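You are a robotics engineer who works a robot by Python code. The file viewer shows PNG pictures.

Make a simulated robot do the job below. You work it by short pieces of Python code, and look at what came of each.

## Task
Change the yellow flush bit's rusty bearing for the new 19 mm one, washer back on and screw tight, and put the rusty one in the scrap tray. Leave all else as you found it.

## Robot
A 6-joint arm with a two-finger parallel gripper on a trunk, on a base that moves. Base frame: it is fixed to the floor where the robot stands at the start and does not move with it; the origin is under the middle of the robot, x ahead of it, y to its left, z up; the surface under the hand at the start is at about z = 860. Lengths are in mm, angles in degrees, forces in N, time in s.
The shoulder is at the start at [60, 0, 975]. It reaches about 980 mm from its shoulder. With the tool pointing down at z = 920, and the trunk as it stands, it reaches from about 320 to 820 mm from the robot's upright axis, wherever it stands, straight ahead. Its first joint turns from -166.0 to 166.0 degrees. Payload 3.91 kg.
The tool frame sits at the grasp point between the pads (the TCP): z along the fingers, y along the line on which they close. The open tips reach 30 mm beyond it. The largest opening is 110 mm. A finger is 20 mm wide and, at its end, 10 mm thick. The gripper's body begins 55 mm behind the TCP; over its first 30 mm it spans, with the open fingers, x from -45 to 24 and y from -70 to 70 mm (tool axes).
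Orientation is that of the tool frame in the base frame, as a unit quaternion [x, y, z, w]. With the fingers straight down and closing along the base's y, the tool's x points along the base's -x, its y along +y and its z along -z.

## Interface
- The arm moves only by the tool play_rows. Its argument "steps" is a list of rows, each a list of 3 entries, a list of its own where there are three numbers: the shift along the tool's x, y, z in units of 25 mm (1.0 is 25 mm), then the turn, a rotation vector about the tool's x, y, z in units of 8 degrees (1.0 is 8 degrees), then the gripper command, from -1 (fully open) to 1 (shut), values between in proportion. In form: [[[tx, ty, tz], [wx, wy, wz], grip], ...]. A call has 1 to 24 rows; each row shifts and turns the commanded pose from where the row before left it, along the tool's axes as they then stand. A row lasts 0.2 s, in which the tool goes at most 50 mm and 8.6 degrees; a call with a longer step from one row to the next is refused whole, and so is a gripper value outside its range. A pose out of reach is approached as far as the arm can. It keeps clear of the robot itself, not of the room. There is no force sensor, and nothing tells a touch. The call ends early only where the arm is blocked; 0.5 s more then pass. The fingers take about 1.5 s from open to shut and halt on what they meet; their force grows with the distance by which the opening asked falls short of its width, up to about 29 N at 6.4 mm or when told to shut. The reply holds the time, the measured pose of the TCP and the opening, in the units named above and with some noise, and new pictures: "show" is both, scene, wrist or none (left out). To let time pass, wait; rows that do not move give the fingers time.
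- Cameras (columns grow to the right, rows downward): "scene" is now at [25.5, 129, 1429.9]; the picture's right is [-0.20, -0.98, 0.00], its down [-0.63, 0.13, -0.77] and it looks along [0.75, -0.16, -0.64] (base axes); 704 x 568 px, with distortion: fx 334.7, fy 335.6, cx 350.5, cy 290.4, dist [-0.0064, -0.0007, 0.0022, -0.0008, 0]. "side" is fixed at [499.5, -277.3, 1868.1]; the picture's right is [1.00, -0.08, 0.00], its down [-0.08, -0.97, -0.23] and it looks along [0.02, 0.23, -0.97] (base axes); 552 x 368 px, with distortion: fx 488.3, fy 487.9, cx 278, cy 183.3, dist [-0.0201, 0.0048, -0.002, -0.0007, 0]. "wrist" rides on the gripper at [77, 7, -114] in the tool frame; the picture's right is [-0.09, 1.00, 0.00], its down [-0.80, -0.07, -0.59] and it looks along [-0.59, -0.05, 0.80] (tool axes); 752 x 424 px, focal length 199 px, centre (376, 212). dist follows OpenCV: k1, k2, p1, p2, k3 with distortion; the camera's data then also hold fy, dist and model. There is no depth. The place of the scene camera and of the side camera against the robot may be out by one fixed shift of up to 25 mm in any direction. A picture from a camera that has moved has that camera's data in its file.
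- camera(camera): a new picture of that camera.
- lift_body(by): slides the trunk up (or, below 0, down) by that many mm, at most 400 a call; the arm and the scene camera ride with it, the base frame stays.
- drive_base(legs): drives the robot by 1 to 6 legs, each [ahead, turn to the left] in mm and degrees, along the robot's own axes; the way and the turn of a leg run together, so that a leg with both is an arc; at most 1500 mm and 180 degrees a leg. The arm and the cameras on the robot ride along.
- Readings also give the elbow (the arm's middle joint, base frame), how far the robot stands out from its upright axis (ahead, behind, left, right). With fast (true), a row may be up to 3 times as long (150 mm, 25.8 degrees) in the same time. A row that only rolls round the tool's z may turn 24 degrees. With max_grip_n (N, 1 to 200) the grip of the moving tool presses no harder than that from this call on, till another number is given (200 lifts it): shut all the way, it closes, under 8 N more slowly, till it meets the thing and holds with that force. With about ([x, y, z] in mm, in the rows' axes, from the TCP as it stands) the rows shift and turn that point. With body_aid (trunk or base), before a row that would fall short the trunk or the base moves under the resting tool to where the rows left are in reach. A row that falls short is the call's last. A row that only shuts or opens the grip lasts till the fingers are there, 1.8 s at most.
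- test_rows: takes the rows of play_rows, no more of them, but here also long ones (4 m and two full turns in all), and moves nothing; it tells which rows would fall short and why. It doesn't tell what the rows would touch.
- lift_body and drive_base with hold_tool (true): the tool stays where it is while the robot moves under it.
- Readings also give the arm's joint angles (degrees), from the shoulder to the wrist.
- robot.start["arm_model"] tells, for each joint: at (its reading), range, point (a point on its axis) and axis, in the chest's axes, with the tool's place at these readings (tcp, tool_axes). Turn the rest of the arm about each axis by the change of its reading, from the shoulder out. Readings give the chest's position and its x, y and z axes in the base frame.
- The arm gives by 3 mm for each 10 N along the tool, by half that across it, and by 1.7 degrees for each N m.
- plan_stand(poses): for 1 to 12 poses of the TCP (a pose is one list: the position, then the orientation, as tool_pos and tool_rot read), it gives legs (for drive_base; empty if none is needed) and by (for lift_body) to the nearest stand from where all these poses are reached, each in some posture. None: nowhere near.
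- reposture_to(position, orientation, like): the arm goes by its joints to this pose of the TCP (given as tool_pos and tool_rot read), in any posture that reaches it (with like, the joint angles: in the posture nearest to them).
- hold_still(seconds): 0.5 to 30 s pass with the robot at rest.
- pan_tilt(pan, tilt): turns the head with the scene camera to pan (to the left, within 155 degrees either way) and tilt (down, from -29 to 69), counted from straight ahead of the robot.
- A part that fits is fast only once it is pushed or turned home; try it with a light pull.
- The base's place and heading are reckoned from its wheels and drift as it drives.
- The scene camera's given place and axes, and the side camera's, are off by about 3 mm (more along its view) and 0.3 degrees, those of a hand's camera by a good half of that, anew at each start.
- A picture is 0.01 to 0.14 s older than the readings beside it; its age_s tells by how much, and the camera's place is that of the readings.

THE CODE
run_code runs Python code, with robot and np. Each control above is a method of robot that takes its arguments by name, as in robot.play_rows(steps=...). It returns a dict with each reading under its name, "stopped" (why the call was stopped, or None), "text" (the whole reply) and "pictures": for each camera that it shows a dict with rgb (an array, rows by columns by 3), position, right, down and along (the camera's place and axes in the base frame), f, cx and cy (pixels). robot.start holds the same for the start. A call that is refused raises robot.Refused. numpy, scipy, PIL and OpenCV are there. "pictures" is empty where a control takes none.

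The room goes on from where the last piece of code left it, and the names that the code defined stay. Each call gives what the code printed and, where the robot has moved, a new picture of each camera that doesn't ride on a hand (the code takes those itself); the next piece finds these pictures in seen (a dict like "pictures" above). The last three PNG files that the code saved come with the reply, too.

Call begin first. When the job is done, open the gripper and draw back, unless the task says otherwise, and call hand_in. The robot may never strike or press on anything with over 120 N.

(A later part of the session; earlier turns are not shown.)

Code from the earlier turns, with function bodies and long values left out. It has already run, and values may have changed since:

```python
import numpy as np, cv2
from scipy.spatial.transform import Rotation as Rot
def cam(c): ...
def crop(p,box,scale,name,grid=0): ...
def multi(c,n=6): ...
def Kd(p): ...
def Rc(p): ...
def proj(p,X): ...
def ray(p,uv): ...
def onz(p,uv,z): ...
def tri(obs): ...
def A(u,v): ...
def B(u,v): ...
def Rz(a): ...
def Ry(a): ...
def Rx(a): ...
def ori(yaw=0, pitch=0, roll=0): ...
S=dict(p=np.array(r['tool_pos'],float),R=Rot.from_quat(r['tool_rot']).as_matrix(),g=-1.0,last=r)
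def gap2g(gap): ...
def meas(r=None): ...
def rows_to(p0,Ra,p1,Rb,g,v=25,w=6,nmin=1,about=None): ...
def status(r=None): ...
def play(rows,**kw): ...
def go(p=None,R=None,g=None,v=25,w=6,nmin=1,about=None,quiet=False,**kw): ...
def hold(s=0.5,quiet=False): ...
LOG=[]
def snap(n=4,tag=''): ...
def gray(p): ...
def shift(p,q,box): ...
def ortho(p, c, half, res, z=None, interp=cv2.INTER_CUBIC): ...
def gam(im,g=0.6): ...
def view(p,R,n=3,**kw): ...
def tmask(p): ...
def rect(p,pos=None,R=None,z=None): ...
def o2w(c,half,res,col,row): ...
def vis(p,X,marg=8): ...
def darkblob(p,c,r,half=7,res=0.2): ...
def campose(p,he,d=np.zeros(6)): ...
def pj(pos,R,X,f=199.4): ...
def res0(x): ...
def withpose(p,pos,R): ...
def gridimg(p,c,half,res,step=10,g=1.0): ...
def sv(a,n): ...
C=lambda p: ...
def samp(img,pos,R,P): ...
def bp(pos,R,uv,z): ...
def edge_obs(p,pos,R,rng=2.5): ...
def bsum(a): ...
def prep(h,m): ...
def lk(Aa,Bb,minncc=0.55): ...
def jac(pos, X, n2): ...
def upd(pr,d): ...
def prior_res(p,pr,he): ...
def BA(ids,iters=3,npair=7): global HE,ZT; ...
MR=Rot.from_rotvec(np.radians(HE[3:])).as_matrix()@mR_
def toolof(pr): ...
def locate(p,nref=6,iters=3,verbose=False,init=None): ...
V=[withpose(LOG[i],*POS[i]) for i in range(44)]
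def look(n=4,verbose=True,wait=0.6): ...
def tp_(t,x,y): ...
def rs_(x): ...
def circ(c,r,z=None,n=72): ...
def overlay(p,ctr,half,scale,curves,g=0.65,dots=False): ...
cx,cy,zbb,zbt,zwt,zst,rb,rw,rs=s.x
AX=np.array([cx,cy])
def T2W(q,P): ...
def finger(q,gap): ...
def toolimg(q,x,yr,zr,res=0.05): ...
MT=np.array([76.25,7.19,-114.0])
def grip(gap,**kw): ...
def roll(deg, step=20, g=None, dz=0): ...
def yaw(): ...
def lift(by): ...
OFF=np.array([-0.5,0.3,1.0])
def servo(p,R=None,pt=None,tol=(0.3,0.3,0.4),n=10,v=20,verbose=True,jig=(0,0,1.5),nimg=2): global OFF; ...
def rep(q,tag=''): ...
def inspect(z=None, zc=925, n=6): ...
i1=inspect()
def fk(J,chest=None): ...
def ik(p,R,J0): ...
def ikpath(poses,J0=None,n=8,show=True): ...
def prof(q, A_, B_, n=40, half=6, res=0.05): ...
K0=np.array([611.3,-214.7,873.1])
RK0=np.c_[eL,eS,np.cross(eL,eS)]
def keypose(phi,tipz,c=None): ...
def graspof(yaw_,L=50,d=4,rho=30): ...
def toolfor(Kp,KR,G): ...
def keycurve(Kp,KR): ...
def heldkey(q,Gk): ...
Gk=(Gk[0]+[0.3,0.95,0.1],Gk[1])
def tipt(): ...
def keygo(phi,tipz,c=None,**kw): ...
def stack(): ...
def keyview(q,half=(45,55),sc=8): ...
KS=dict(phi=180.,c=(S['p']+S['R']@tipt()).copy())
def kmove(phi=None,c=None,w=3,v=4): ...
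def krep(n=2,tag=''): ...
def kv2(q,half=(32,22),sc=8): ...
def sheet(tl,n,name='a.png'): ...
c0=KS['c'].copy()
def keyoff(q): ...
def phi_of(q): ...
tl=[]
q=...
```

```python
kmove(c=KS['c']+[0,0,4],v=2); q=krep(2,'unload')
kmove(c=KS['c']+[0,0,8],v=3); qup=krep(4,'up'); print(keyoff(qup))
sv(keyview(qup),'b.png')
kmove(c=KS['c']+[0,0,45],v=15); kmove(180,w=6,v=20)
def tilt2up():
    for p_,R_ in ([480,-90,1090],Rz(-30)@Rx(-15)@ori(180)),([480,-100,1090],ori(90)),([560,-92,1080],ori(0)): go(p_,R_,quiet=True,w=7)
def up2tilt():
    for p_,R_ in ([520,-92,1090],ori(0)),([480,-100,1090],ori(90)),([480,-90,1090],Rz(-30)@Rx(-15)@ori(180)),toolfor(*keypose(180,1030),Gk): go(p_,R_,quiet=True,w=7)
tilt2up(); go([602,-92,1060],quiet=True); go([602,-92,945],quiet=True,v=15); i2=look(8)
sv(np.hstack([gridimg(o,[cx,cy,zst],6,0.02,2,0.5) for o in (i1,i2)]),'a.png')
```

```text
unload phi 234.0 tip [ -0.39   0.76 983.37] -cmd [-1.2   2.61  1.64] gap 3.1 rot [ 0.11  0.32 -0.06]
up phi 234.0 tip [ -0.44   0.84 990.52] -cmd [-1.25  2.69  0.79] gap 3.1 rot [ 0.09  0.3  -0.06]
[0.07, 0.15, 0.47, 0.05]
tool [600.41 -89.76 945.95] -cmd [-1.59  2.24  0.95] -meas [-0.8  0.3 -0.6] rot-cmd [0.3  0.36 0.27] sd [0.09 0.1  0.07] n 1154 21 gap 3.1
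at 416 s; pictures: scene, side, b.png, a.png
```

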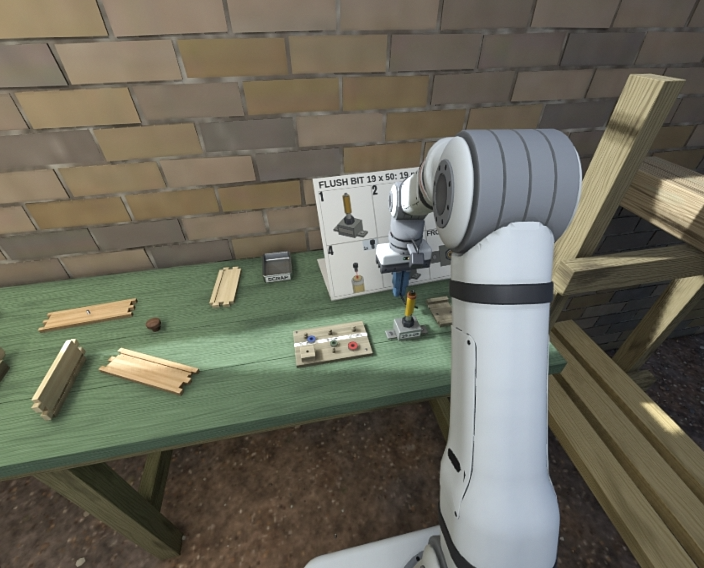

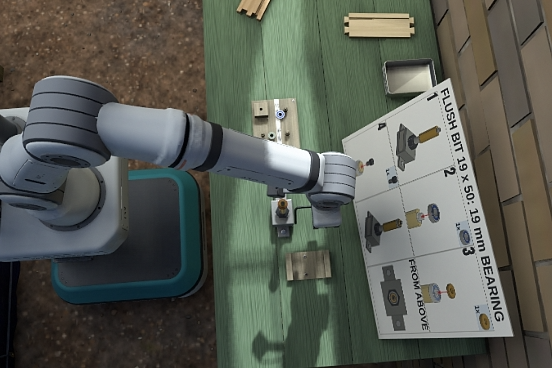

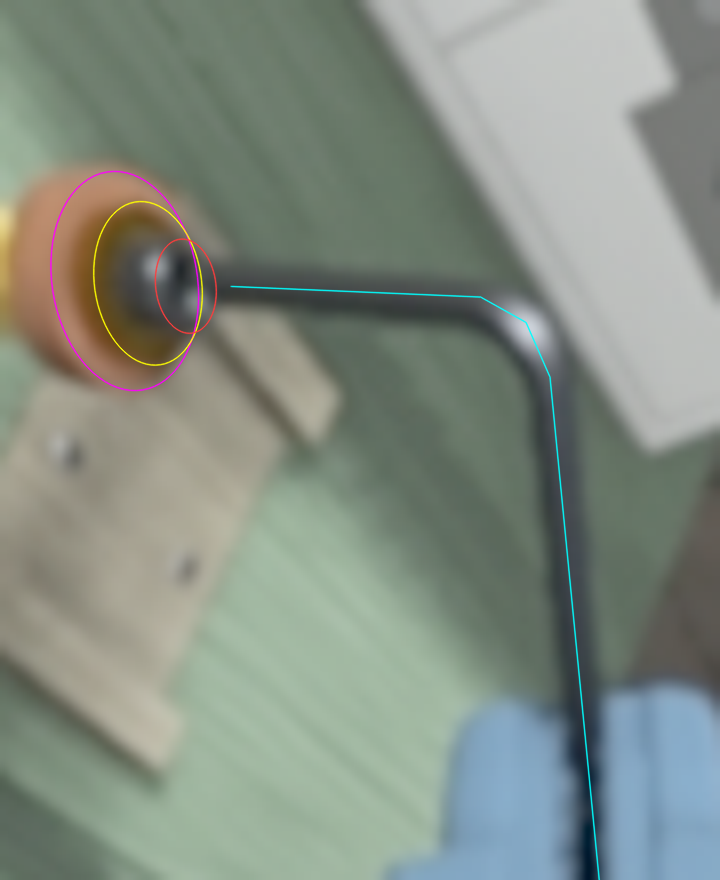

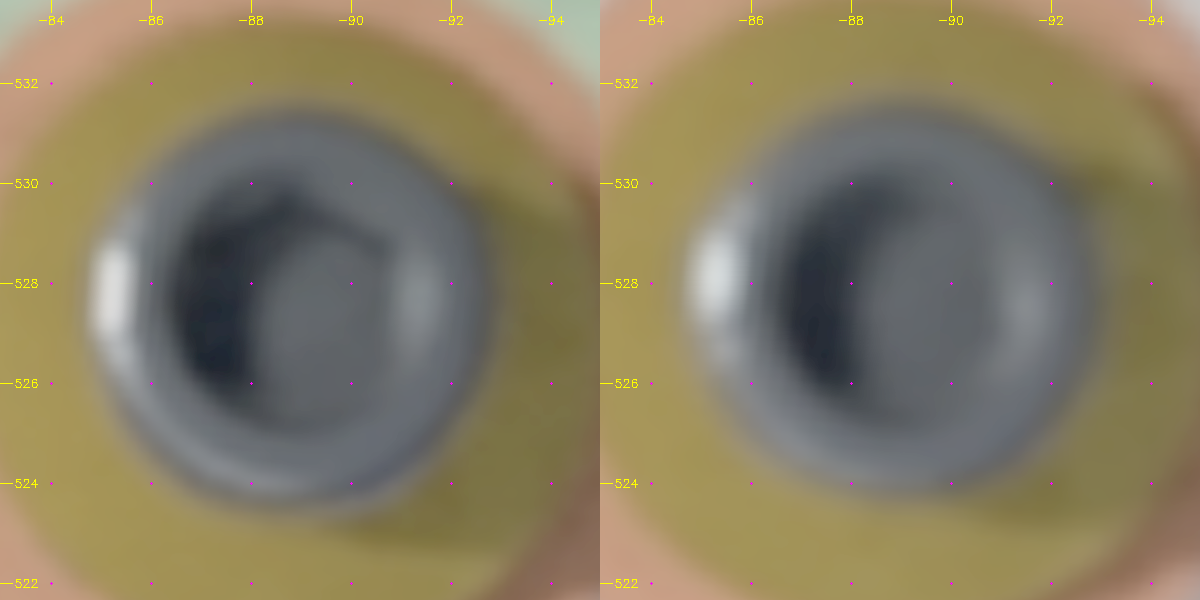

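```python
go([596,-94,945],quiet=True,v=5); go([596,-94,934],quiet=True,v=5); i3=look(10); print(i3['position'],i1['position'])
def hexview(o,z=None,c=None,half=5,res=0.02):
    c=AX if c is None else c
    im=ortho(o,[c[0],c[1],zst if z is None else z],half,res).astype(np.float32); 
    im=im+1.2*(im-cv2.GaussianBlur(im,(0,0),0.45/res)); im=np.clip(im/110,0,1)**0.7*255
    return im.astype(np.uint8)
sv(np.hstack([hexview(o) for o in (i1,V[14],i3)]),'a.png')
```

```text
tool [594.18 -91.85 934.46] -cmd [-1.82  2.15  0.46] -meas [ 0.1 -0.1 -0.8] rot-cmd [0.28 0.33 0.27] sd [0.08 0.1  0.06] n 1160 20 gap 3.1
[ 518.56303394  -85.5822798  1048.93569565] [ 518.72056918  -85.52786606 1040.01393901]
at 418 s; pictures: scene, side, a.png
```

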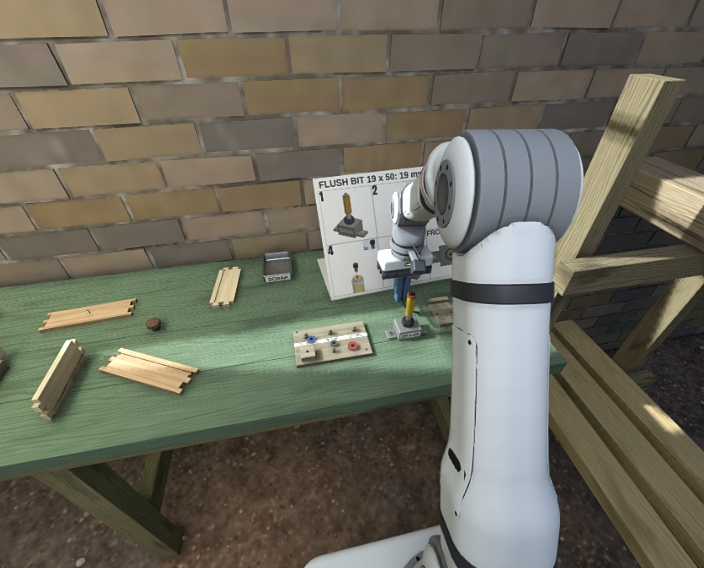

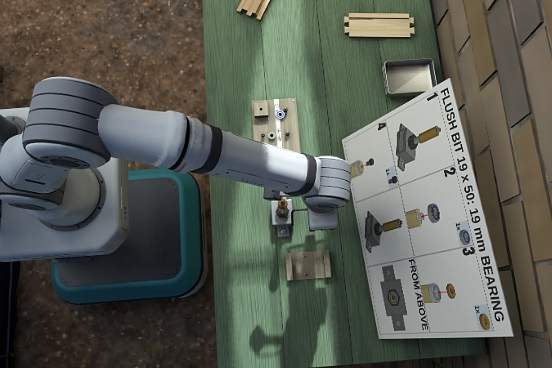

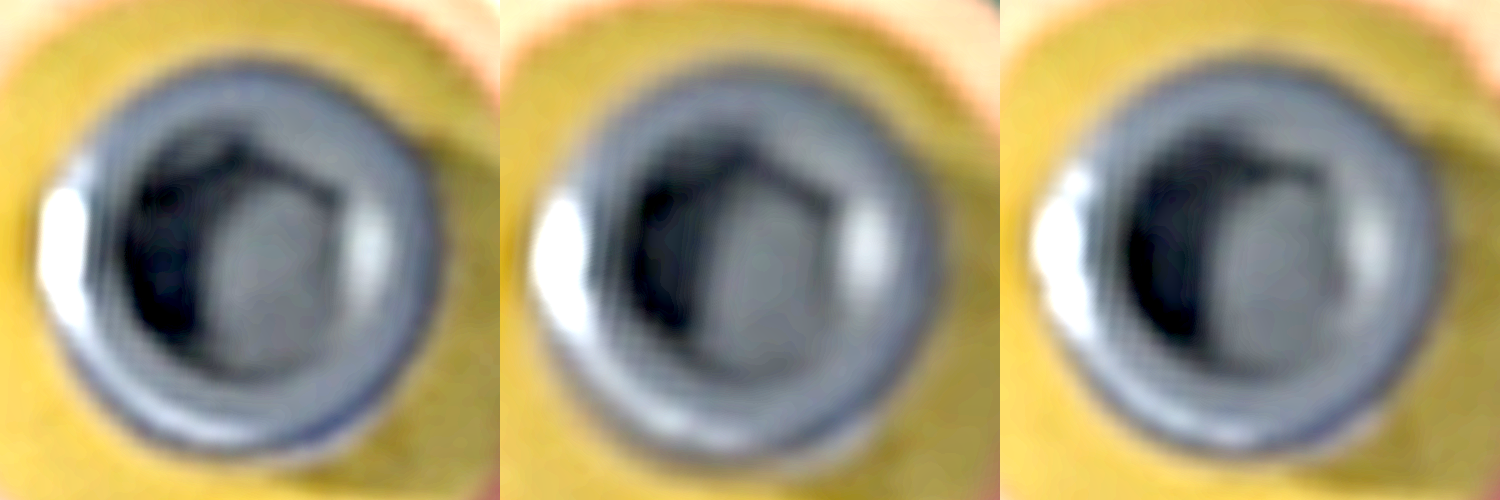

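```python
def silshift(q,c,r,z0,z1,chan,rng=4,show=False,skip=None):
    # image shift (px) of a cylinder's outline against the model
    P=np.vstack([circ(c,r,z0,60)[:-1],circ(c,r,z1,60)[:-1]]); uv=pj(q['position'],Rc(q),P)
    h=cv2.convexHull(uv.astype(np.float32),returnPoints=False).ravel(); H=uv[h]; ctr=H.mean(0)
    tg=np.roll(H,-1,0)-np.roll(H,1,0); nr=np.c_[tg[:,1],-tg[:,0]]; nr/=np.linalg.norm(nr,axis=1)[:,None]; nr*=np.sign(((H-ctr)*nr).sum(1))[:,None]
    ts=np.arange(-rng,rng+.01,0.2); U=(H[:,None]+nr[:,None]*ts[None,:,None]).astype(np.float32)
    v=cv2.remap(chan(q['rgb'].astype(np.float32)),U[...,0],U[...,1],cv2.INTER_CUBIC); g=-np.gradient(cv2.GaussianBlur(v,(0,0),2,sigmaY=0.01),axis=1)
    j=g[:,2:-2].argmax(1)+2; s=g[np.arange(len(j)),j]; t=ts[j]; ok=s>max(0.35*np.percentile(s,80),0.4)
    if skip is not None: ok&=~skip(H)
    A_=np.c_[nr,np.ones(len(nr))]; w=ok*1.0
    for k in range(10):
        x=np.linalg.solve(A_.T@(A_*w[:,None])+np.diag([.01,.01,3]),A_.T@(w*t)); e=A_@x-t; w=ok/(1+(e/0.3)**2)
    return x,w.sum()
rust=lambda im: im[...,0]-im[...,1]
seq=[p for p in LOG if abs(p['cR'][2,2]+0.5)<0.1]
print(len(seq))
for p in seq[-36:]:
    q=locate(p); x,n=silshift(q,AX,9.4,zbb,zbt,rust); t=T2W(q,tipt())[0]; tm=p['mp']+p['mR']@tipt(); tcm=p['cp']+p['cR']@tipt(); a=[AX[0],AX[1],0]
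    print(f"{phi_of(q):.1f} tip",(t-a).round(1),'meas',(tm-a).round(1),'cmd',(tcm-a).round(1),'shift',x.round(2),round(n),'rotz',np.degrees(Rot.from_matrix(q['tR']@q['cR'].T).as_rotvec()).round(2),'sd',q['sd'].round(2))
```

```text
51
180.1 tip [ -0.3   0.1 984.8] meas [  0.7   0.9 986.8] cmd [  0.6  -1.5 982.1] shift [ 0.05  0.09 -0.  ] 33 rotz [ 0.22 -0.14  0.15] sd [0.12 0.13 0.1 ]
180.1 tip [ -0.3   0.3 984.4] meas [  0.1   0.1 986. ] cmd [  0.6  -1.5 980.6] shift [-0.23  0.04  0.  ] 32 rotz [-0.07 -0.4   0.14] sd [0.12 0.14 0.1 ]
183.1 tip [  0.3   0.3 984.2] meas [  0.6  -0.  986.6] cmd [  0.6  -1.5 980.6] shift [-0.44 -0.26 -0.17] 33 rotz [-0.23 -0.38  0.1 ] sd [0.12 0.13 0.1 ]
186.1 tip [ -0.2   0.5 984.4] meas [  1.3  -0.1 985.7] cmd [  0.6  -1.5 980.6] shift [-0.15  0.14 -0.13] 33 rotz [ 0.03 -0.36  0.1 ] sd [0.12 0.14 0.1 ]
183.1 tip [ -0.5   1.1 984.4] meas [  0.3   0.8 985.4] cmd [  0.6  -1.5 980.6] shift [-0.3   0.11 -0.12] 34 rotz [-0.05 -0.36  0.12] sd [0.11 0.12 0.1 ]
180.2 tip [  0.1   0.8 984.2] meas [  0.7   1.2 987.2] cmd [  0.6  -1.5 980.6] shift [-0.23  0.03 -0.06] 34 rotz [-0.14 -0.14  0.16] sd [0.12 0.12 0.1 ]
177.3 tip [  0.5   0.6 984.3] meas [  1.1  -0.5 985.3] cmd [  0.6  -1.5 980.6] shift [ 0.05 -0.12  0.05] 36 rotz [ 0.16 -0.01  0.29] sd [0.12 0.13 0.1 ]
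174.3 tip [  0.3   0.5 984.1] meas [  0.3  -0.9 985.9] cmd [  0.6  -1.5 980.6] shift [ 0.31 -0.09  0.21] 31 rotz [-0.01 -0.46  0.3 ] sd [0.12 0.14 0.11]
180.1 tip [  0.2  -0.1 984.1] meas [  0.9  -0.3 985.3] cmd [  0.6  -1.5 980.6] shift [-0.09  0.23 -0.05] 32 rotz [-0.08 -0.16  0.15] sd [0.12 0.14 0.1 ]
180.2 tip [  0.2  -0.7 983.8] meas [  0.8  -1.  985.1] cmd [  0.6  -2.7 980.3] shift [-0.26 -0.08 -0.04] 33 rotz [-0.13 -0.26  0.22] sd [0.12 0.14 0.1 ]
180.3 tip [  0.1  -1.8 983.7] meas [ -0.6  -2.8 985.3] cmd [  0.6  -3.7 980.3] shift [-0.08  0.07 -0.05] 31 rotz [-0.06 -0.23  0.27] sd [0.12 0.14 0.1 ]
180.1 tip [  0.4  -1.  983.6] meas [  2.9  -1.8 984.6] cmd [  1.6  -2.9 980.3] shift [-0.39  0.25 -0.05] 38 rotz [-0.24 -0.22  0.11] sd [0.11 0.11 0.1 ]
180.2 tip [  0.4  -0.9 983.5] meas [  2.9  -1.6 984.4] cmd [ -0.4  -2.9 980.3] shift [-0.2   0.29  0.01] 33 rotz [-0.2  -0.33  0.18] sd [0.11 0.13 0.1 ]
180.1 tip [ -0.2   0.1 983.6] meas [ -0.4  -1.3 984.8] cmd [ -0.4  -1.7 980.3] shift [-0.14  0.02 -0.06] 32 rotz [-0.17 -0.16  0.15] sd [0.12 0.12 0.1 ]
180.1 tip [  0.1  -0.1 983.7] meas [ -0.1  -1.5 984.9] cmd [  1.6  -1.7 980.3] shift [-0.1   0.1  -0.07] 33 rotz [-0.11 -0.08  0.13] sd [0.12 0.14 0.1 ]
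180.1 tip [  0.2   1.2 983.7] meas [ -0.4   1.2 984.7] cmd [  0.6  -0.5 980.3] shift [-0.18  0.2  -0.08] 34 rotz [-0.13 -0.09  0.08] sd [0.12 0.14 0.1 ]
180.2 tip [  0.1   0.7 983.5] meas [ -0.5   0.6 984.4] cmd [  0.6  -1.9 980.3] shift [-0.26  0.12 -0.07] 34 rotz [-0.2  -0.27  0.21] sd [0.11 0.12 0.1 ]
180.3 tip [  0.1   0.1 983.3] meas [ -0.2  -1.3 985. ] cmd [  0.6  -1.9 979. ] shift [-0.19  0.1  -0.04] 35 rotz [-0.18 -0.33  0.26] sd [0.11 0.12 0.1 ]
180.2 tip [  0.   0. 983.] meas [ -0.5  -1.2 984.5] cmd [  0.6  -1.9 977.7] shift [-0.36  0.04 -0.05] 32 rotz [-0.29 -0.43  0.15] sd [0.12 0.14 0.1 ]
183.2 tip [  0.3   0.2 983.2] meas [  0.8  -0.3 984.1] cmd [  0.6  -1.8 978.8] shift [-0.53  0.13 -0.11] 35 rotz [-0.29 -0.62  0.18] sd [0.11 0.13 0.1 ]
186.1 tip [  0.1  -0.  983.1] meas [  0.4  -0.2 984.7] cmd [  0.6  -1.8 978.8] shift [ 0.01  0.01 -0.17] 34 rotz [ 0.19 -0.63  0.11] sd [0.12 0.14 0.1 ]
190.2 tip [  0.2   0.2 983.1] meas [  1.8   0.1 984.9] cmd [  0.6  -1.8 978.8] shift [-0.23  0.05 -0.03] 33 rotz [ 0.18 -0.64  0.22] sd [0.12 0.12 0.1 ]
194.0 tip [  0.   0. 983.] meas [  0.8  -0.6 983.9] cmd [  0.6  -1.8 978.8] shift [-0.11  0.27  0.07] 29 rotz [ 0.22 -0.59  0.02] sd [0.12 0.13 0.1 ]
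198.0 tip [  0.    0.4 982.8] meas [  0.1  -0.  985.2] cmd [  0.6  -1.8 978.8] shift [ 0.01 -0.23  0.05] 31 rotz [ 0.08 -0.5   0.04] sd [0.12 0.14 0.1 ]
202.0 tip [ -0.1   0.5 982.8] meas [  0.6   1.2 983.5] cmd [  0.6  -1.8 978.8] shift [0.16 0.13 0.16] 28 rotz [ 0.29 -0.6  -0.  ] sd [0.12 0.15 0.09]
206.2 tip [ -0.1   0.4 982.8] meas [ -0.3   0.  984.4] cmd [  0.6  -1.8 978.8] shift [ 0.13 -0.16 -0.03] 30 rotz [ 0.33 -0.64  0.22] sd [0.12 0.16 0.1 ]
210.0 tip [ -0.7   0.4 982.6] meas [ -0.3  -0.3 984.4] cmd [  0.6  -1.8 978.8] shift [ 0.04 -0.16 -0.04] 25 rotz [ 0.2  -0.38 -0.03] sd [0.12 0.16 0.09]
210.0 tip [ -0.8   0.4 982.6] meas [ -0.3  -0.3 984.4] cmd [  0.8  -1.8 977.7] shift [ 0.29 -0.11 -0.06] 24 rotz [ 0.2  -0.38 -0.04] sd [0.12 0.15 0.09]
213.9 tip [ -1.    0.9 982.3] meas [ -1.    0.3 983.9] cmd [  0.8  -1.8 977.7] shift [ 0.41 -0.18 -0.09] 22 rotz [ 0.18 -0.59 -0.07] sd [0.12 0.15 0.09]
218.1 tip [ -0.7   1.1 982.5] meas [ -0.6   0.5 984.5] cmd [  0.8  -1.8 977.7] shift [ 0.14 -0.19 -0.01] 24 rotz [ 0.37 -0.3   0.07] sd [0.12 0.16 0.09]
221.7 tip [ -0.3   1.4 982.2] meas [ -0.5   1.  984.5] cmd [  0.8  -1.8 977.7] shift [-0.03 -0.62  0.02] 27 rotz [ 0.37 -0.4  -0.33] sd [0.12 0.15 0.1 ]
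226.0 tip [  0.3   0.8 982.2] meas [  0.4  -0.1 982.5] cmd [  0.8  -1.8 977.7] shift [ 0.24 -0.53 -0.13] 21 rotz [ 0.38 -0.25  0.01] sd [0.11 0.16 0.1 ]
230.2 tip [ -0.2   1.  982.3] meas [  0.2   0.6 984.3] cmd [  0.8  -1.8 977.7] shift [ 0.8  -0.18  0.03] 23 rotz [ 0.29 -0.3   0.22] sd [0.11 0.16 0.1 ]
234.0 tip [ -0.5   1.4 982.3] meas [  0.7   1.1 984.2] cmd [  0.8  -1.8 977.7] shift [ 0.08 -0.55 -0.09] 21 rotz [ 0.3  -0.19 -0.04] sd [0.11 0.15 0.1 ]
233.9 tip [ -0.4   0.8 983.4] meas [  0.6   1.3 985.7] cmd [  0.8  -1.8 981.7] shift [ 0.04 -0.44 -0.09] 23 rotz [ 0.11  0.32 -0.06] sd [0.11 0.15 0.1 ]
233.9 tip [ -0.4   0.8 990.5] meas [  0.3  -0.  992.7] cmd [  0.8  -1.8 989.7] shift [ 0.26 -0.18 -0.05] 21 rotz [ 0.09  0.3  -0.06] sd [0.11 0.16 0.1 ]
at 418 s; pictures: none, as the robot has not moved
```

```python
go([602,-92,945],quiet=True,v=8); go([602,-92,1060],quiet=True); up2tilt()
OFF=np.array([-0.7,1.8,2.4])
def kenter(phi,ztop=984.4,steps=4,c=None,tol=0.3):
    c=AX if c is None else c
    keygo(phi,ztop+14,c,v=12); R=toolfor(*keypose(phi,990),Gk)[1]
    q=servo([c[0],c[1],ztop+1.6],R,pt=tipt(),tol=(tol,tol,0.7),n=8,v=4)
    KS['phi']=phi; KS['c']=S['p']+S['R']@tipt(); tl=[kv2(q)]
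    for i in range(steps):
        kmove(c=KS['c']+[0,0,-1.5]); q=krep(2); lag=q['tip'][2]-KS['c'][2]-OFF[2]; tl.append(kv2(q))
        if lag>1.6: break
    return tl
tl=kenter(165,steps=5); sheet(tl,3)
```

```text
servo 7 err [0.13 0.3  0.22] off [-1.21  3.29  1.27] rot [0.02 0.15 0.04] sd [0.11 0.13 0.12] gap 3.1
 phi 165.0 tip [  0.39   0.27 984.77] -cmd [-0.99  3.21  1.5 ] gap 3.1 rot [0.04 0.22 0.03]
 phi 165.0 tip [  0.5    0.36 983.6 ] -cmd [-0.88  3.3   1.84] gap 3.1 rot [0.04 0.19 0.03]
 phi 165.0 tip [  0.5    0.29 983.17] -cmd [-0.88  3.23  2.9 ] gap 3.1 rot [-0.07 -0.01 -0.01]
at 442 s; pictures: scene, side, a.png
```

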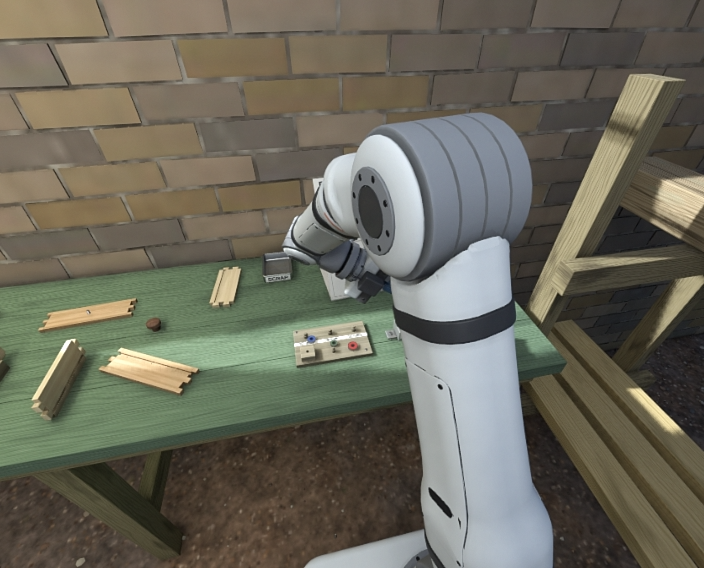

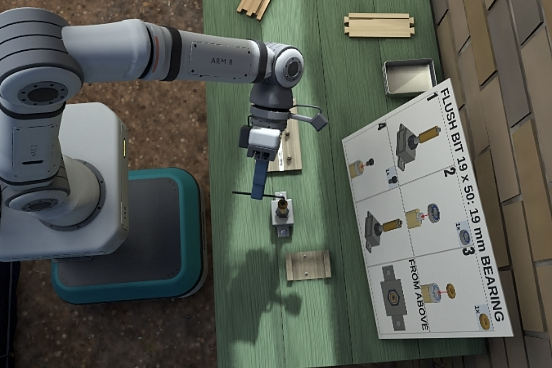

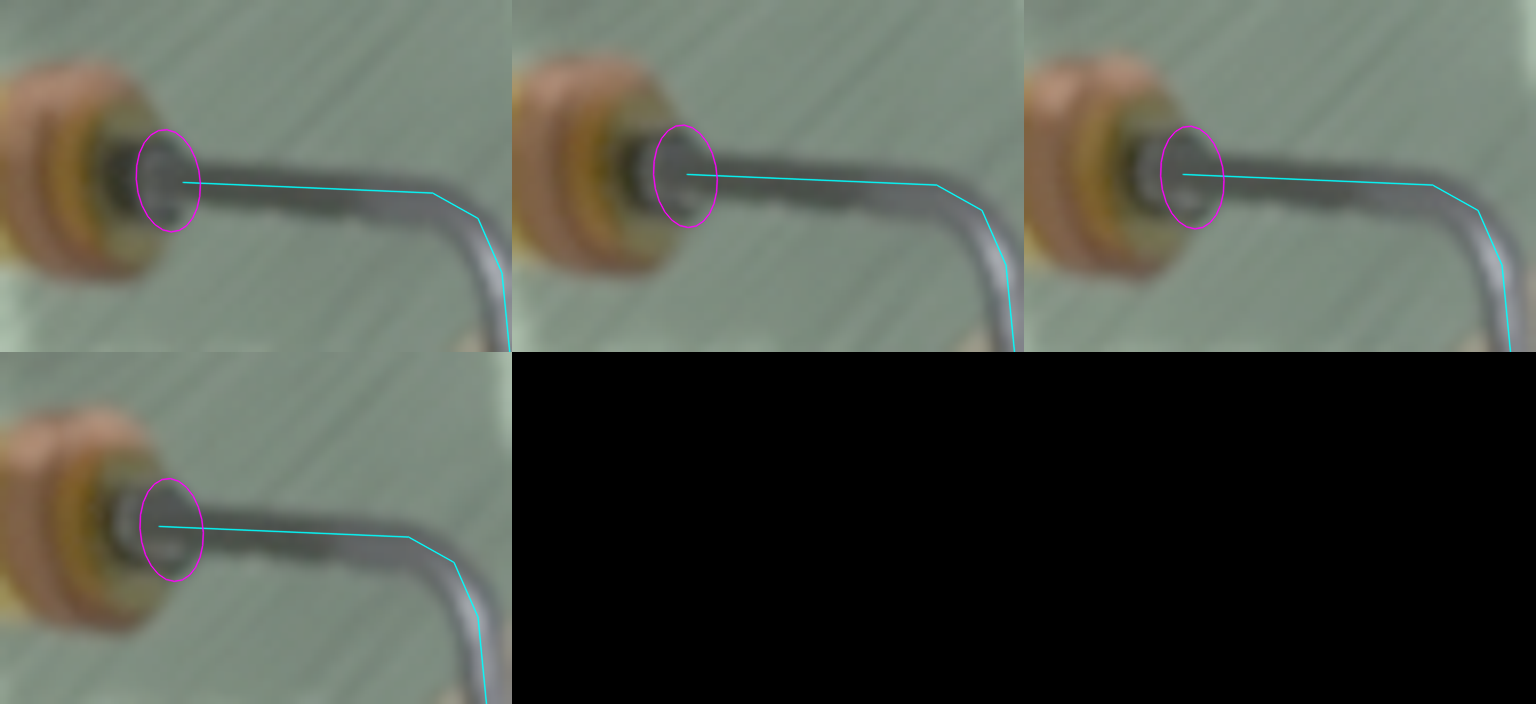

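```python
c1=KS['c'].copy(); c1[2]-=0.6
def lag(q):
    e=q['tip']-KS['c']-OFF; a=np.radians(KS['phi']); return e@[np.cos(a),np.sin(a),0],e@[-np.sin(a),np.cos(a),0],e[2]
for ph,dx,dy in ((165,-1.0,-0.3),(165,-0.4,-1.4),(162,-0.4,-0.4),(159,-0.4,-0.4),(156,-0.4,-0.4),(160,-0.4,-0.4),(165,-0.4,-0.4),(168,-0.4,-0.4),(171,-0.4,-0.4),(174,-0.4,-0.4),(177,-0.4,-0.4),(180,-0.4,-0.4)):
    kmove(ph,c1+[dx,dy,0]); q=krep(2)
```

```text
phi 165.0 tip [  0.28   0.45 982.77] -cmd [-0.1   3.69  3.11] gap 3.1 rot [-0.19 -0.11  0.09]
 phi 165.0 tip [  0.11   0.08 982.82] -cmd [-0.87  4.42  3.16] gap 3.1 rot [-0.19 -0.13  0.15]
 phi 162.0 tip [ -0.19   0.66 982.87] -cmd [-1.17  4.    3.2 ] gap 3.1 rot [-0.01 -0.12  0.15]
 phi 159.0 tip [  0.1    0.41 982.85] -cmd [-0.88  3.75  3.19] gap 3.1 rot [ 0.01 -0.01  0.11]
 phi 156.0 tip [ -0.26   0.75 982.82] -cmd [-1.24  4.09  3.15] gap 3.1 rot [0.19 0.03 0.16]
 phi 160.0 tip [ -0.48   0.44 982.5 ] -cmd [-1.46  3.78  2.83] gap 3.1 rot [0.03 0.01 0.17]
 phi 165.0 tip [ -0.44   0.25 982.7 ] -cmd [-1.42  3.59  3.03] gap 3.1 rot [-0.26 -0.07 -0.01]
 phi 168.0 tip [ -0.44   0.38 982.44] -cmd [-1.42  3.72  2.77] gap 3.1 rot [ 0.13  0.01 -0.13]
 phi 171.0 tip [ -0.74  -0.11 982.43] -cmd [-1.72  3.23  2.76] gap 3.1 rot [-0.    0.09 -0.1 ]
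 phi 174.0 tip [ -0.28   0.21 982.47] -cmd [-1.26  3.55  2.81] gap 3.1 rot [-0.28 -0.27 -0.08]
 phi 177.0 tip [ -0.99   0.68 982.31] -cmd [-1.98  4.02  2.64] gap 3.1 rot [ 0.08 -0.22 -0.13]
 phi 180.0 tip [ -0.72   0.57 982.42] -cmd [-1.71  3.9   2.75] gap 3.1 rot [ 0.03 -0.1  -0.14]
at 455 s; pictures: scene, side
```

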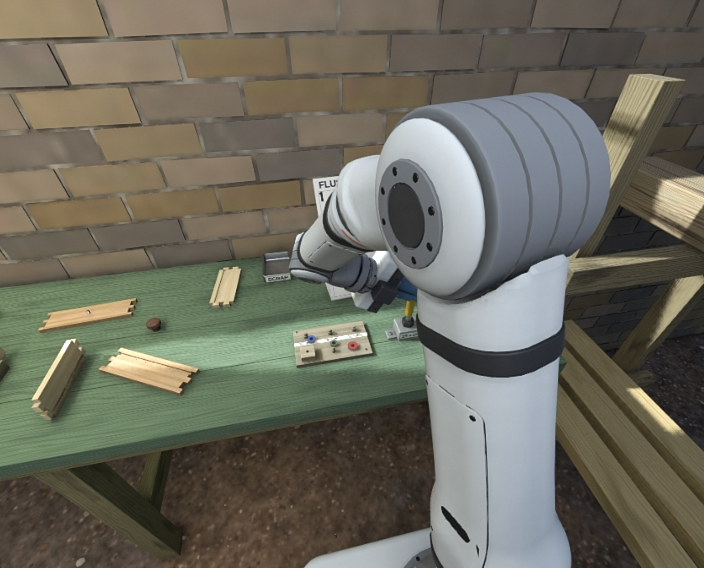

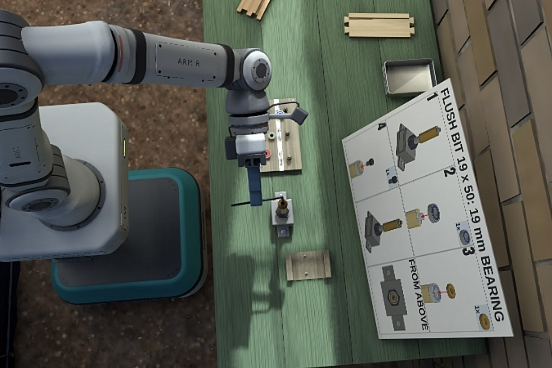

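```python
print(keyoff(q)); tl=[kv2(q)]
for dz in (-1.3,-2.6):
    kmove(180,c1+[-0.1,-0.6,dz]); q=krep(3); print(keyoff(q)); tl.append(kv2(q))
for ph in (186,192,198,204,210,216,222,228,234):
    kmove(ph,c1+[-0.1,-0.2,-1.3]); q=krep(2); print('   ',keyoff(q)); 
    if ph in(198,216,234): tl.append(kv2(q))
    if np.hypot(*lag(q)[:2])>3: break
sheet(tl,3)
```

```text
[0.32, 0.47, 0.72, 0.12]
 phi 180.0 tip [ -0.82   0.65 982.25] -cmd [-2.1   4.18  3.88] gap 3.1 rot [-0.09 -0.29 -0.16]
[0.45, 0.45, 0.52, 0.17]
 phi 180.0 tip [ -0.95   0.09 981.73] -cmd [-2.23  3.63  4.66] gap 3.2 rot [-0.15 -0.4  -0.29]
[0.6, 0.5, 0.7, -0.0]
 phi 186.0 tip [ -0.63   0.88 981.75] -cmd [-1.91  4.02  3.38] gap 3.2 rot [-0.09 -0.32 -0.01]
    [0.57, 0.42, 0.45, -0.65]
 phi 192.0 tip [ -0.23   0.6  981.74] -cmd [-1.51  3.74  3.37] gap 3.1 rot [ 0.06 -0.33 -0.03]
    [0.57, 0.35, 0.47, 0.05]
 phi 198.0 tip [ -0.5    0.31 979.02] -cmd [-1.78  3.45  0.65] gap 3.1 rot [ 0.27  0.54 -0.01]
    [0.05, 0.02, 0.7, 0.37]
 phi 204.0 tip [ -0.94   0.32 979.08] -cmd [-2.22  3.46  0.72] gap 3.1 rot [ 0.22  0.41 -0.02]
    [0.07, 0.15, 0.75, 0.4]
 phi 210.0 tip [ -1.23   0.08 978.7 ] -cmd [-2.51  3.22  0.34] gap 3.1 rot [0.1  0.37 0.05]
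    [-0.03, -0.0, 0.77, 0.37]
 phi 216.0 tip [ -1.11   0.13 977.85] -cmd [-2.39  3.27 -0.52] gap 3.1 rot [0.16 0.53 0.05]
    [-0.05, 0.05, 0.8, 0.62]
 phi 222.0 tip [ -1.32   0.17 978.55] -cmd [-2.6   3.31  0.19] gap 3.1 rot [-0.11 -0.    0.03]
    [0.15, -0.0, 0.75, 0.12]
 phi 228.0 tip [ -0.17  -0.31 978.09] -cmd [-1.45  2.83 -0.28] gap 3.1 rot [-0.02  0.1   0.18]
    [0.02, 0.3, 1.05, 0.7]
 phi 234.0 tip [ -0.97  -0.09 978.58] -cmd [-2.25  3.05  0.22] gap 3.1 rot [-0.05  0.16  0.12]
    [0.05, 0.25, 0.77, 0.4]
at 468 s; pictures: scene, side, a.png
```

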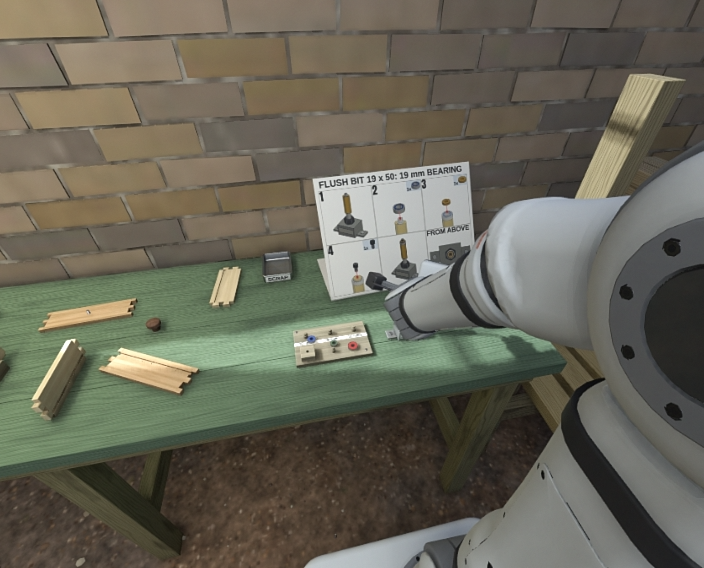

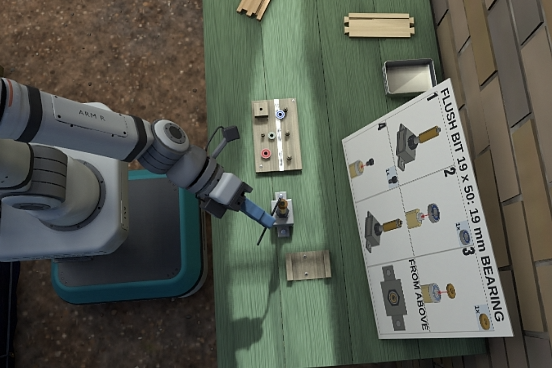

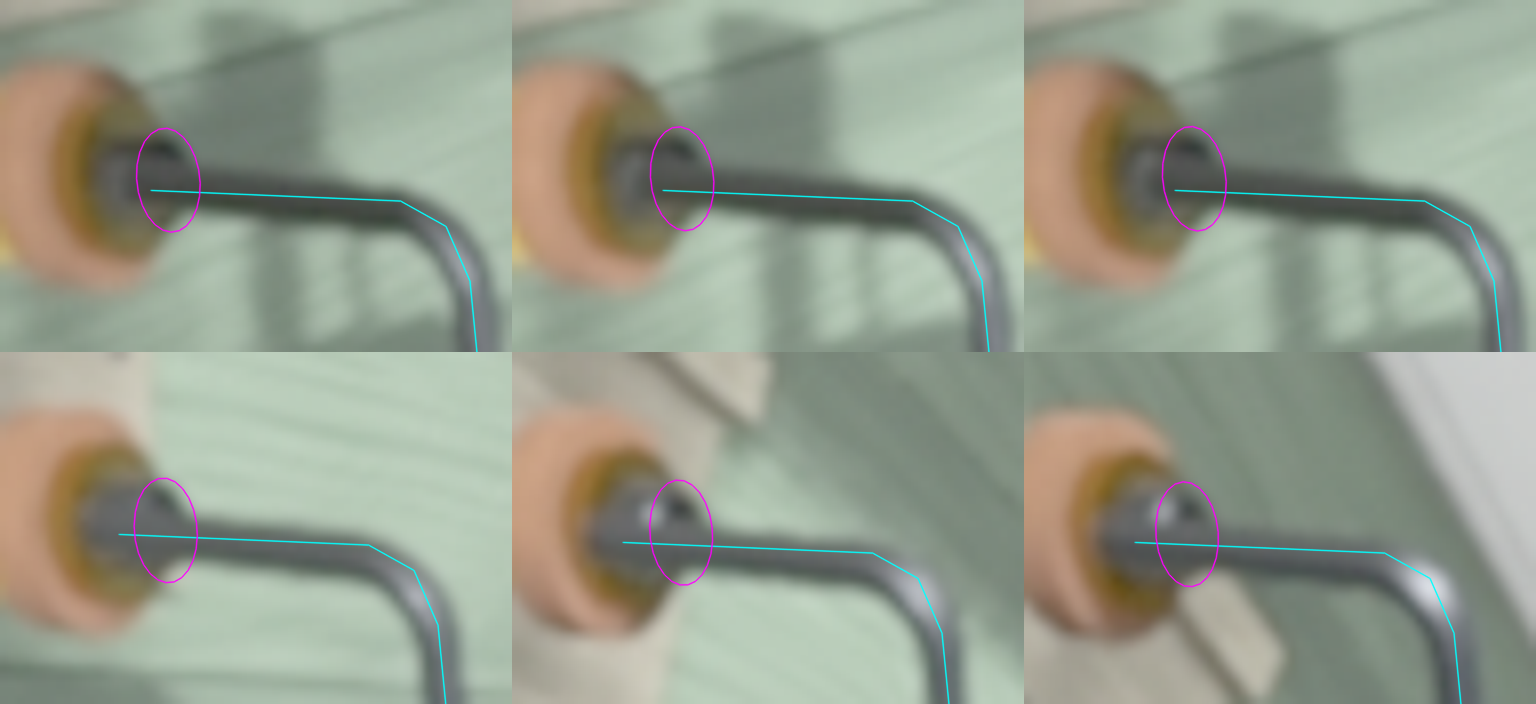

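```python
kmove(c=KS['c']+[0,0,6],v=2); kmove(c=KS['c']+[0,0,14],v=5); q=krep(4); qa=q
kmove(180,w=5); qf=krep(8); print(keyoff(qf))
def toolview(p): 
    p=dict(p); p['tp']=np.zeros(3);p['tR']=np.eye(3); return withpose(p,MT,MR)
first=[p for p in seq if abs((p['cp']+p['cR']@tipt())[2]-993)<3][0]
tl=[overlay(toolview(p),tipt()+[-12,12,-6],(42,45),6,keycurve(*Gk),g=0.6) for p in (first,qup,qf)]
sheet(tl,3)
sd=multi('side',10); u,v=proj(sd,[515,-100,1020])[0].astype(int); crop(gam(sd['rgb'],0.7),(u-50,v-30,u+40,v+30),12,'b.png')
```

```text
phi 234.0 tip [ -1.12  -0.22 998.05] -cmd [-2.41  2.92 -0.31] gap 3.1 rot [-0.    0.17  0.11]
 phi 180.0 tip [ -1.     0.2  997.79] -cmd [-2.28  3.34 -0.58] gap 3.1 rot [0.22 0.19 0.22]
[0.05, 0.25, 0.95, 0.35]
at 473 s; pictures: scene, side, a.png, b.png
```

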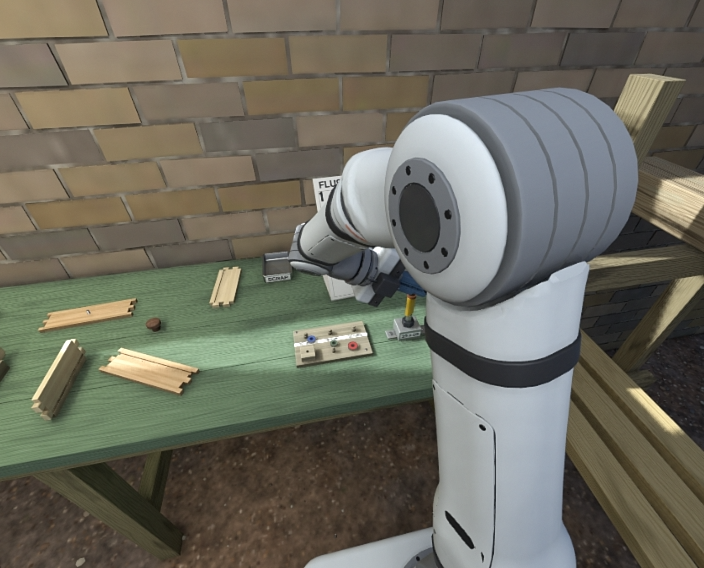

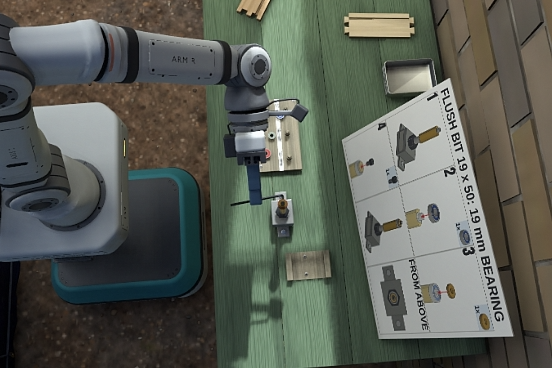

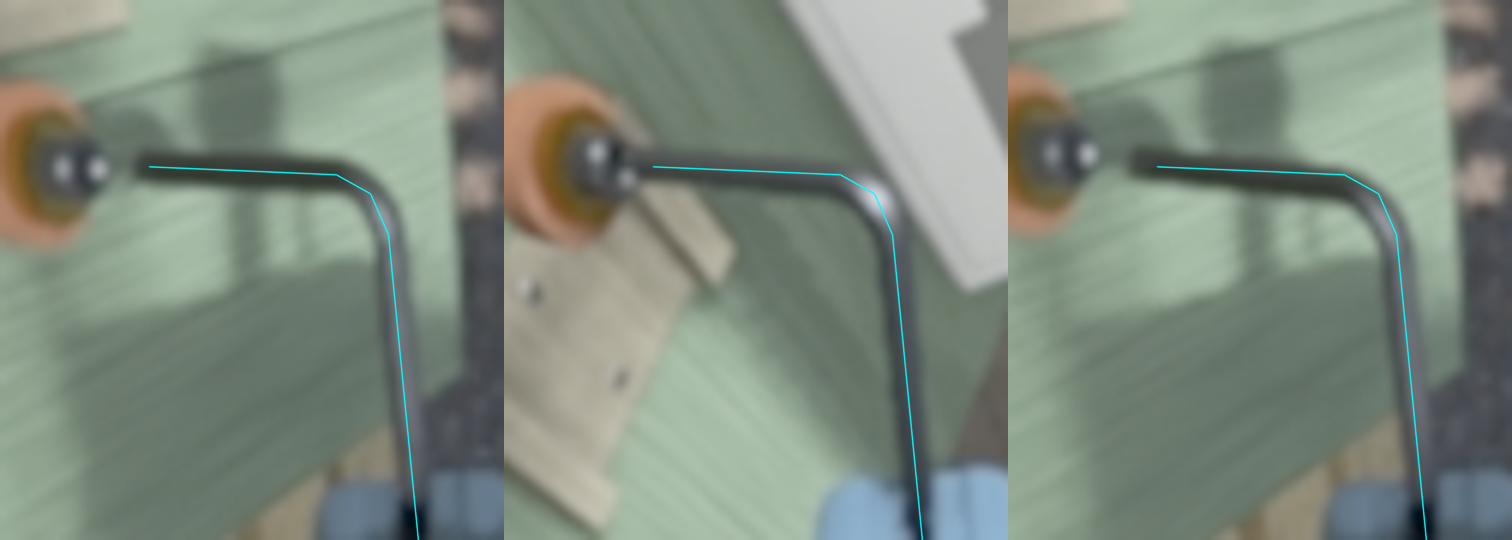

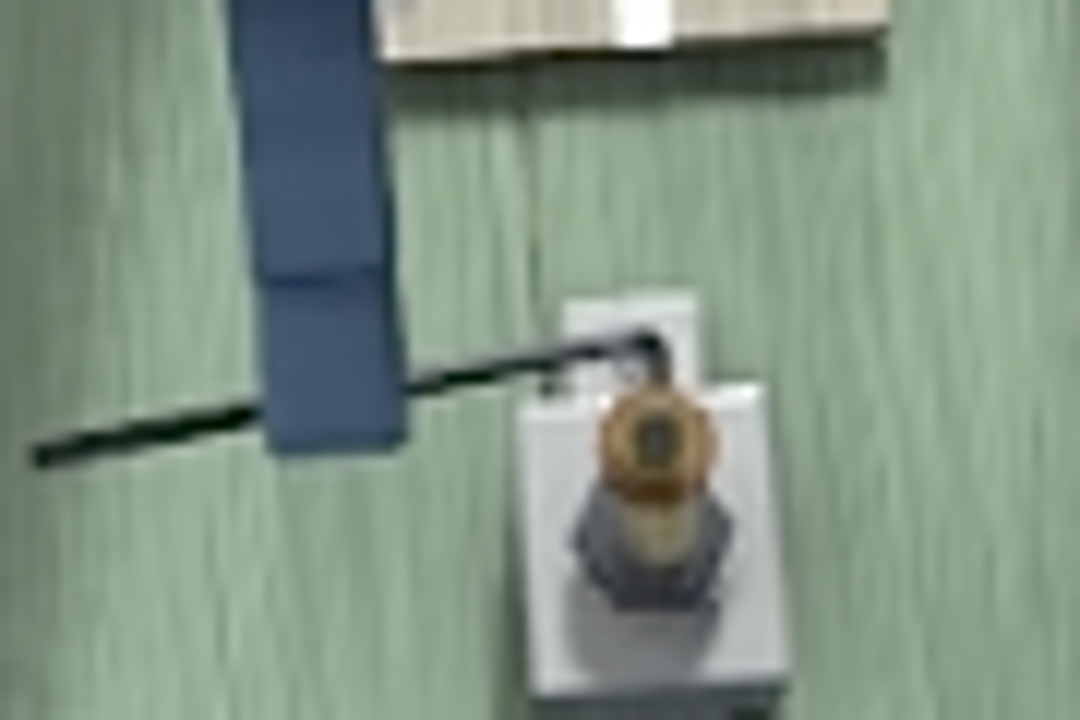

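```python
G0=Gk
def pivot(G,th,dx=0,dz=0,tw=0):
    c=np.array([0,0.4,G[0][2]]); R=Ry(th); return c+R@(G[0]-c)+[dx,0,dz],R@G[1]@Rx(tw)
tl=[overlay(toolview(qf),tipt()+[-12,12,-6],(42,45),6,keycurve(*pivot(G0,th)),g=0.6) for th in (5,6.6,8)]
sheet(tl,3)
Gk=pivot(G0,6.6)
# shift of the side camera from the screw
u0=proj(sd,np.r_[AX,zst])[0]; u,v=proj(sd,[515,-100,1020])[0].astype(int); act=np.array([u-50+655/12-.5,v-30+440/12-.5]); SH=onz(sd,act,zst)-np.r_[AX,zst]; print(SH)
sd2=dict(sd); sd2['position']=sd['position']-SH
sv(overlay(sd2,[490,-90,1020],(45,25),12,keycurve(*heldkey(qf,Gk))+keycurve(*heldkey(qf,G0))),'b.png')
```

```text
[ -7.06528907 -15.34600903   0.        ]
at 473 s; pictures: a.png, b.png
```

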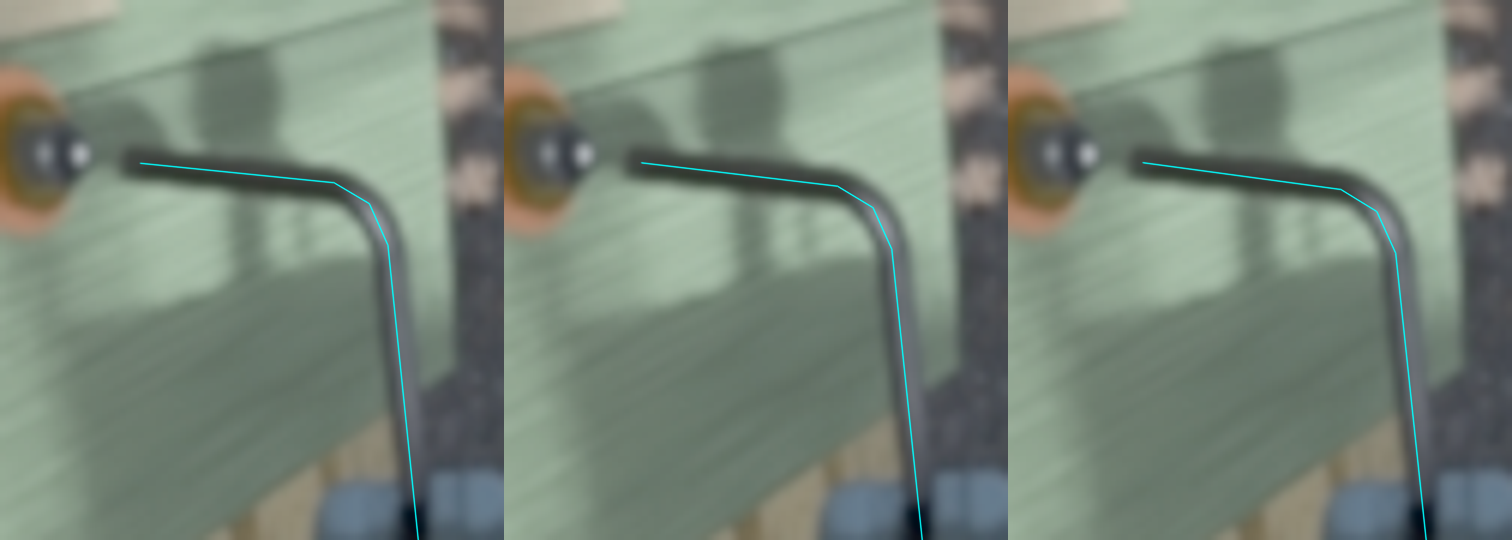

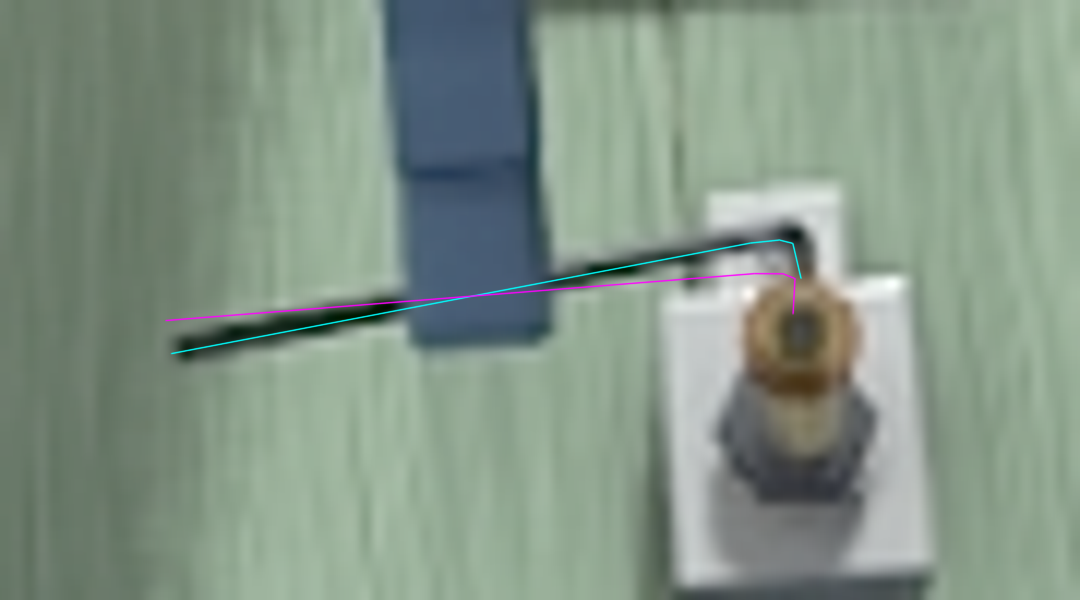

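```python
kmove(c=KS['c']+[0,0,35],v=15)
def key_to_rest(Ky=-218.5,dzr=1.0):
    global OFF
    for p_,R_ in ([480,-90,1090],Rz(-30)@Rx(-15)@ori(180)),([480,-100,1090],ori(90)),([490,-130,1090],ori(0)),([500,-160,1090],ori(-90)),([520,-200,1090],ori(-179.9)): go(p_,R_,quiet=True,w=7)
    p,R=toolfor(np.array([K0[0],Ky,K0[2]]),RK0,Gk)
    go(p+[0,0,120],R,quiet=True); OFF=np.array([-1,1.6,1.2]); go(p+[0,0,14]-OFF,quiet=True,v=20)
    q=look(2,False); OFF=q['tp']-S['p']; rep(q)
    go(p+[0,0,4]-OFF,quiet=True,v=4); q=look(2,False); OFF=(OFF+q['tp']-S['p'])/2
    go(p+[0,0,dzr]-OFF,quiet=True,v=3); q=look(3,False); print('key',heldkey(q,Gk)[0].round(2)); return q
q=key_to_rest()
sv(overlay(q,T2W(q,[22,-8,30])[0],(50,62),7,keycurve(*heldkey(q,Gk))),'a.png')
```

```text
tool [ 563.55 -226.2   908.29] -cmd [-4.32  5.46  1.24] rot-cmd [0.17 0.23 0.16] gap 3.1 t 491.9
key [ 611.57 -218.22  873.09]
at 495 s; pictures: scene, side, a.png
```

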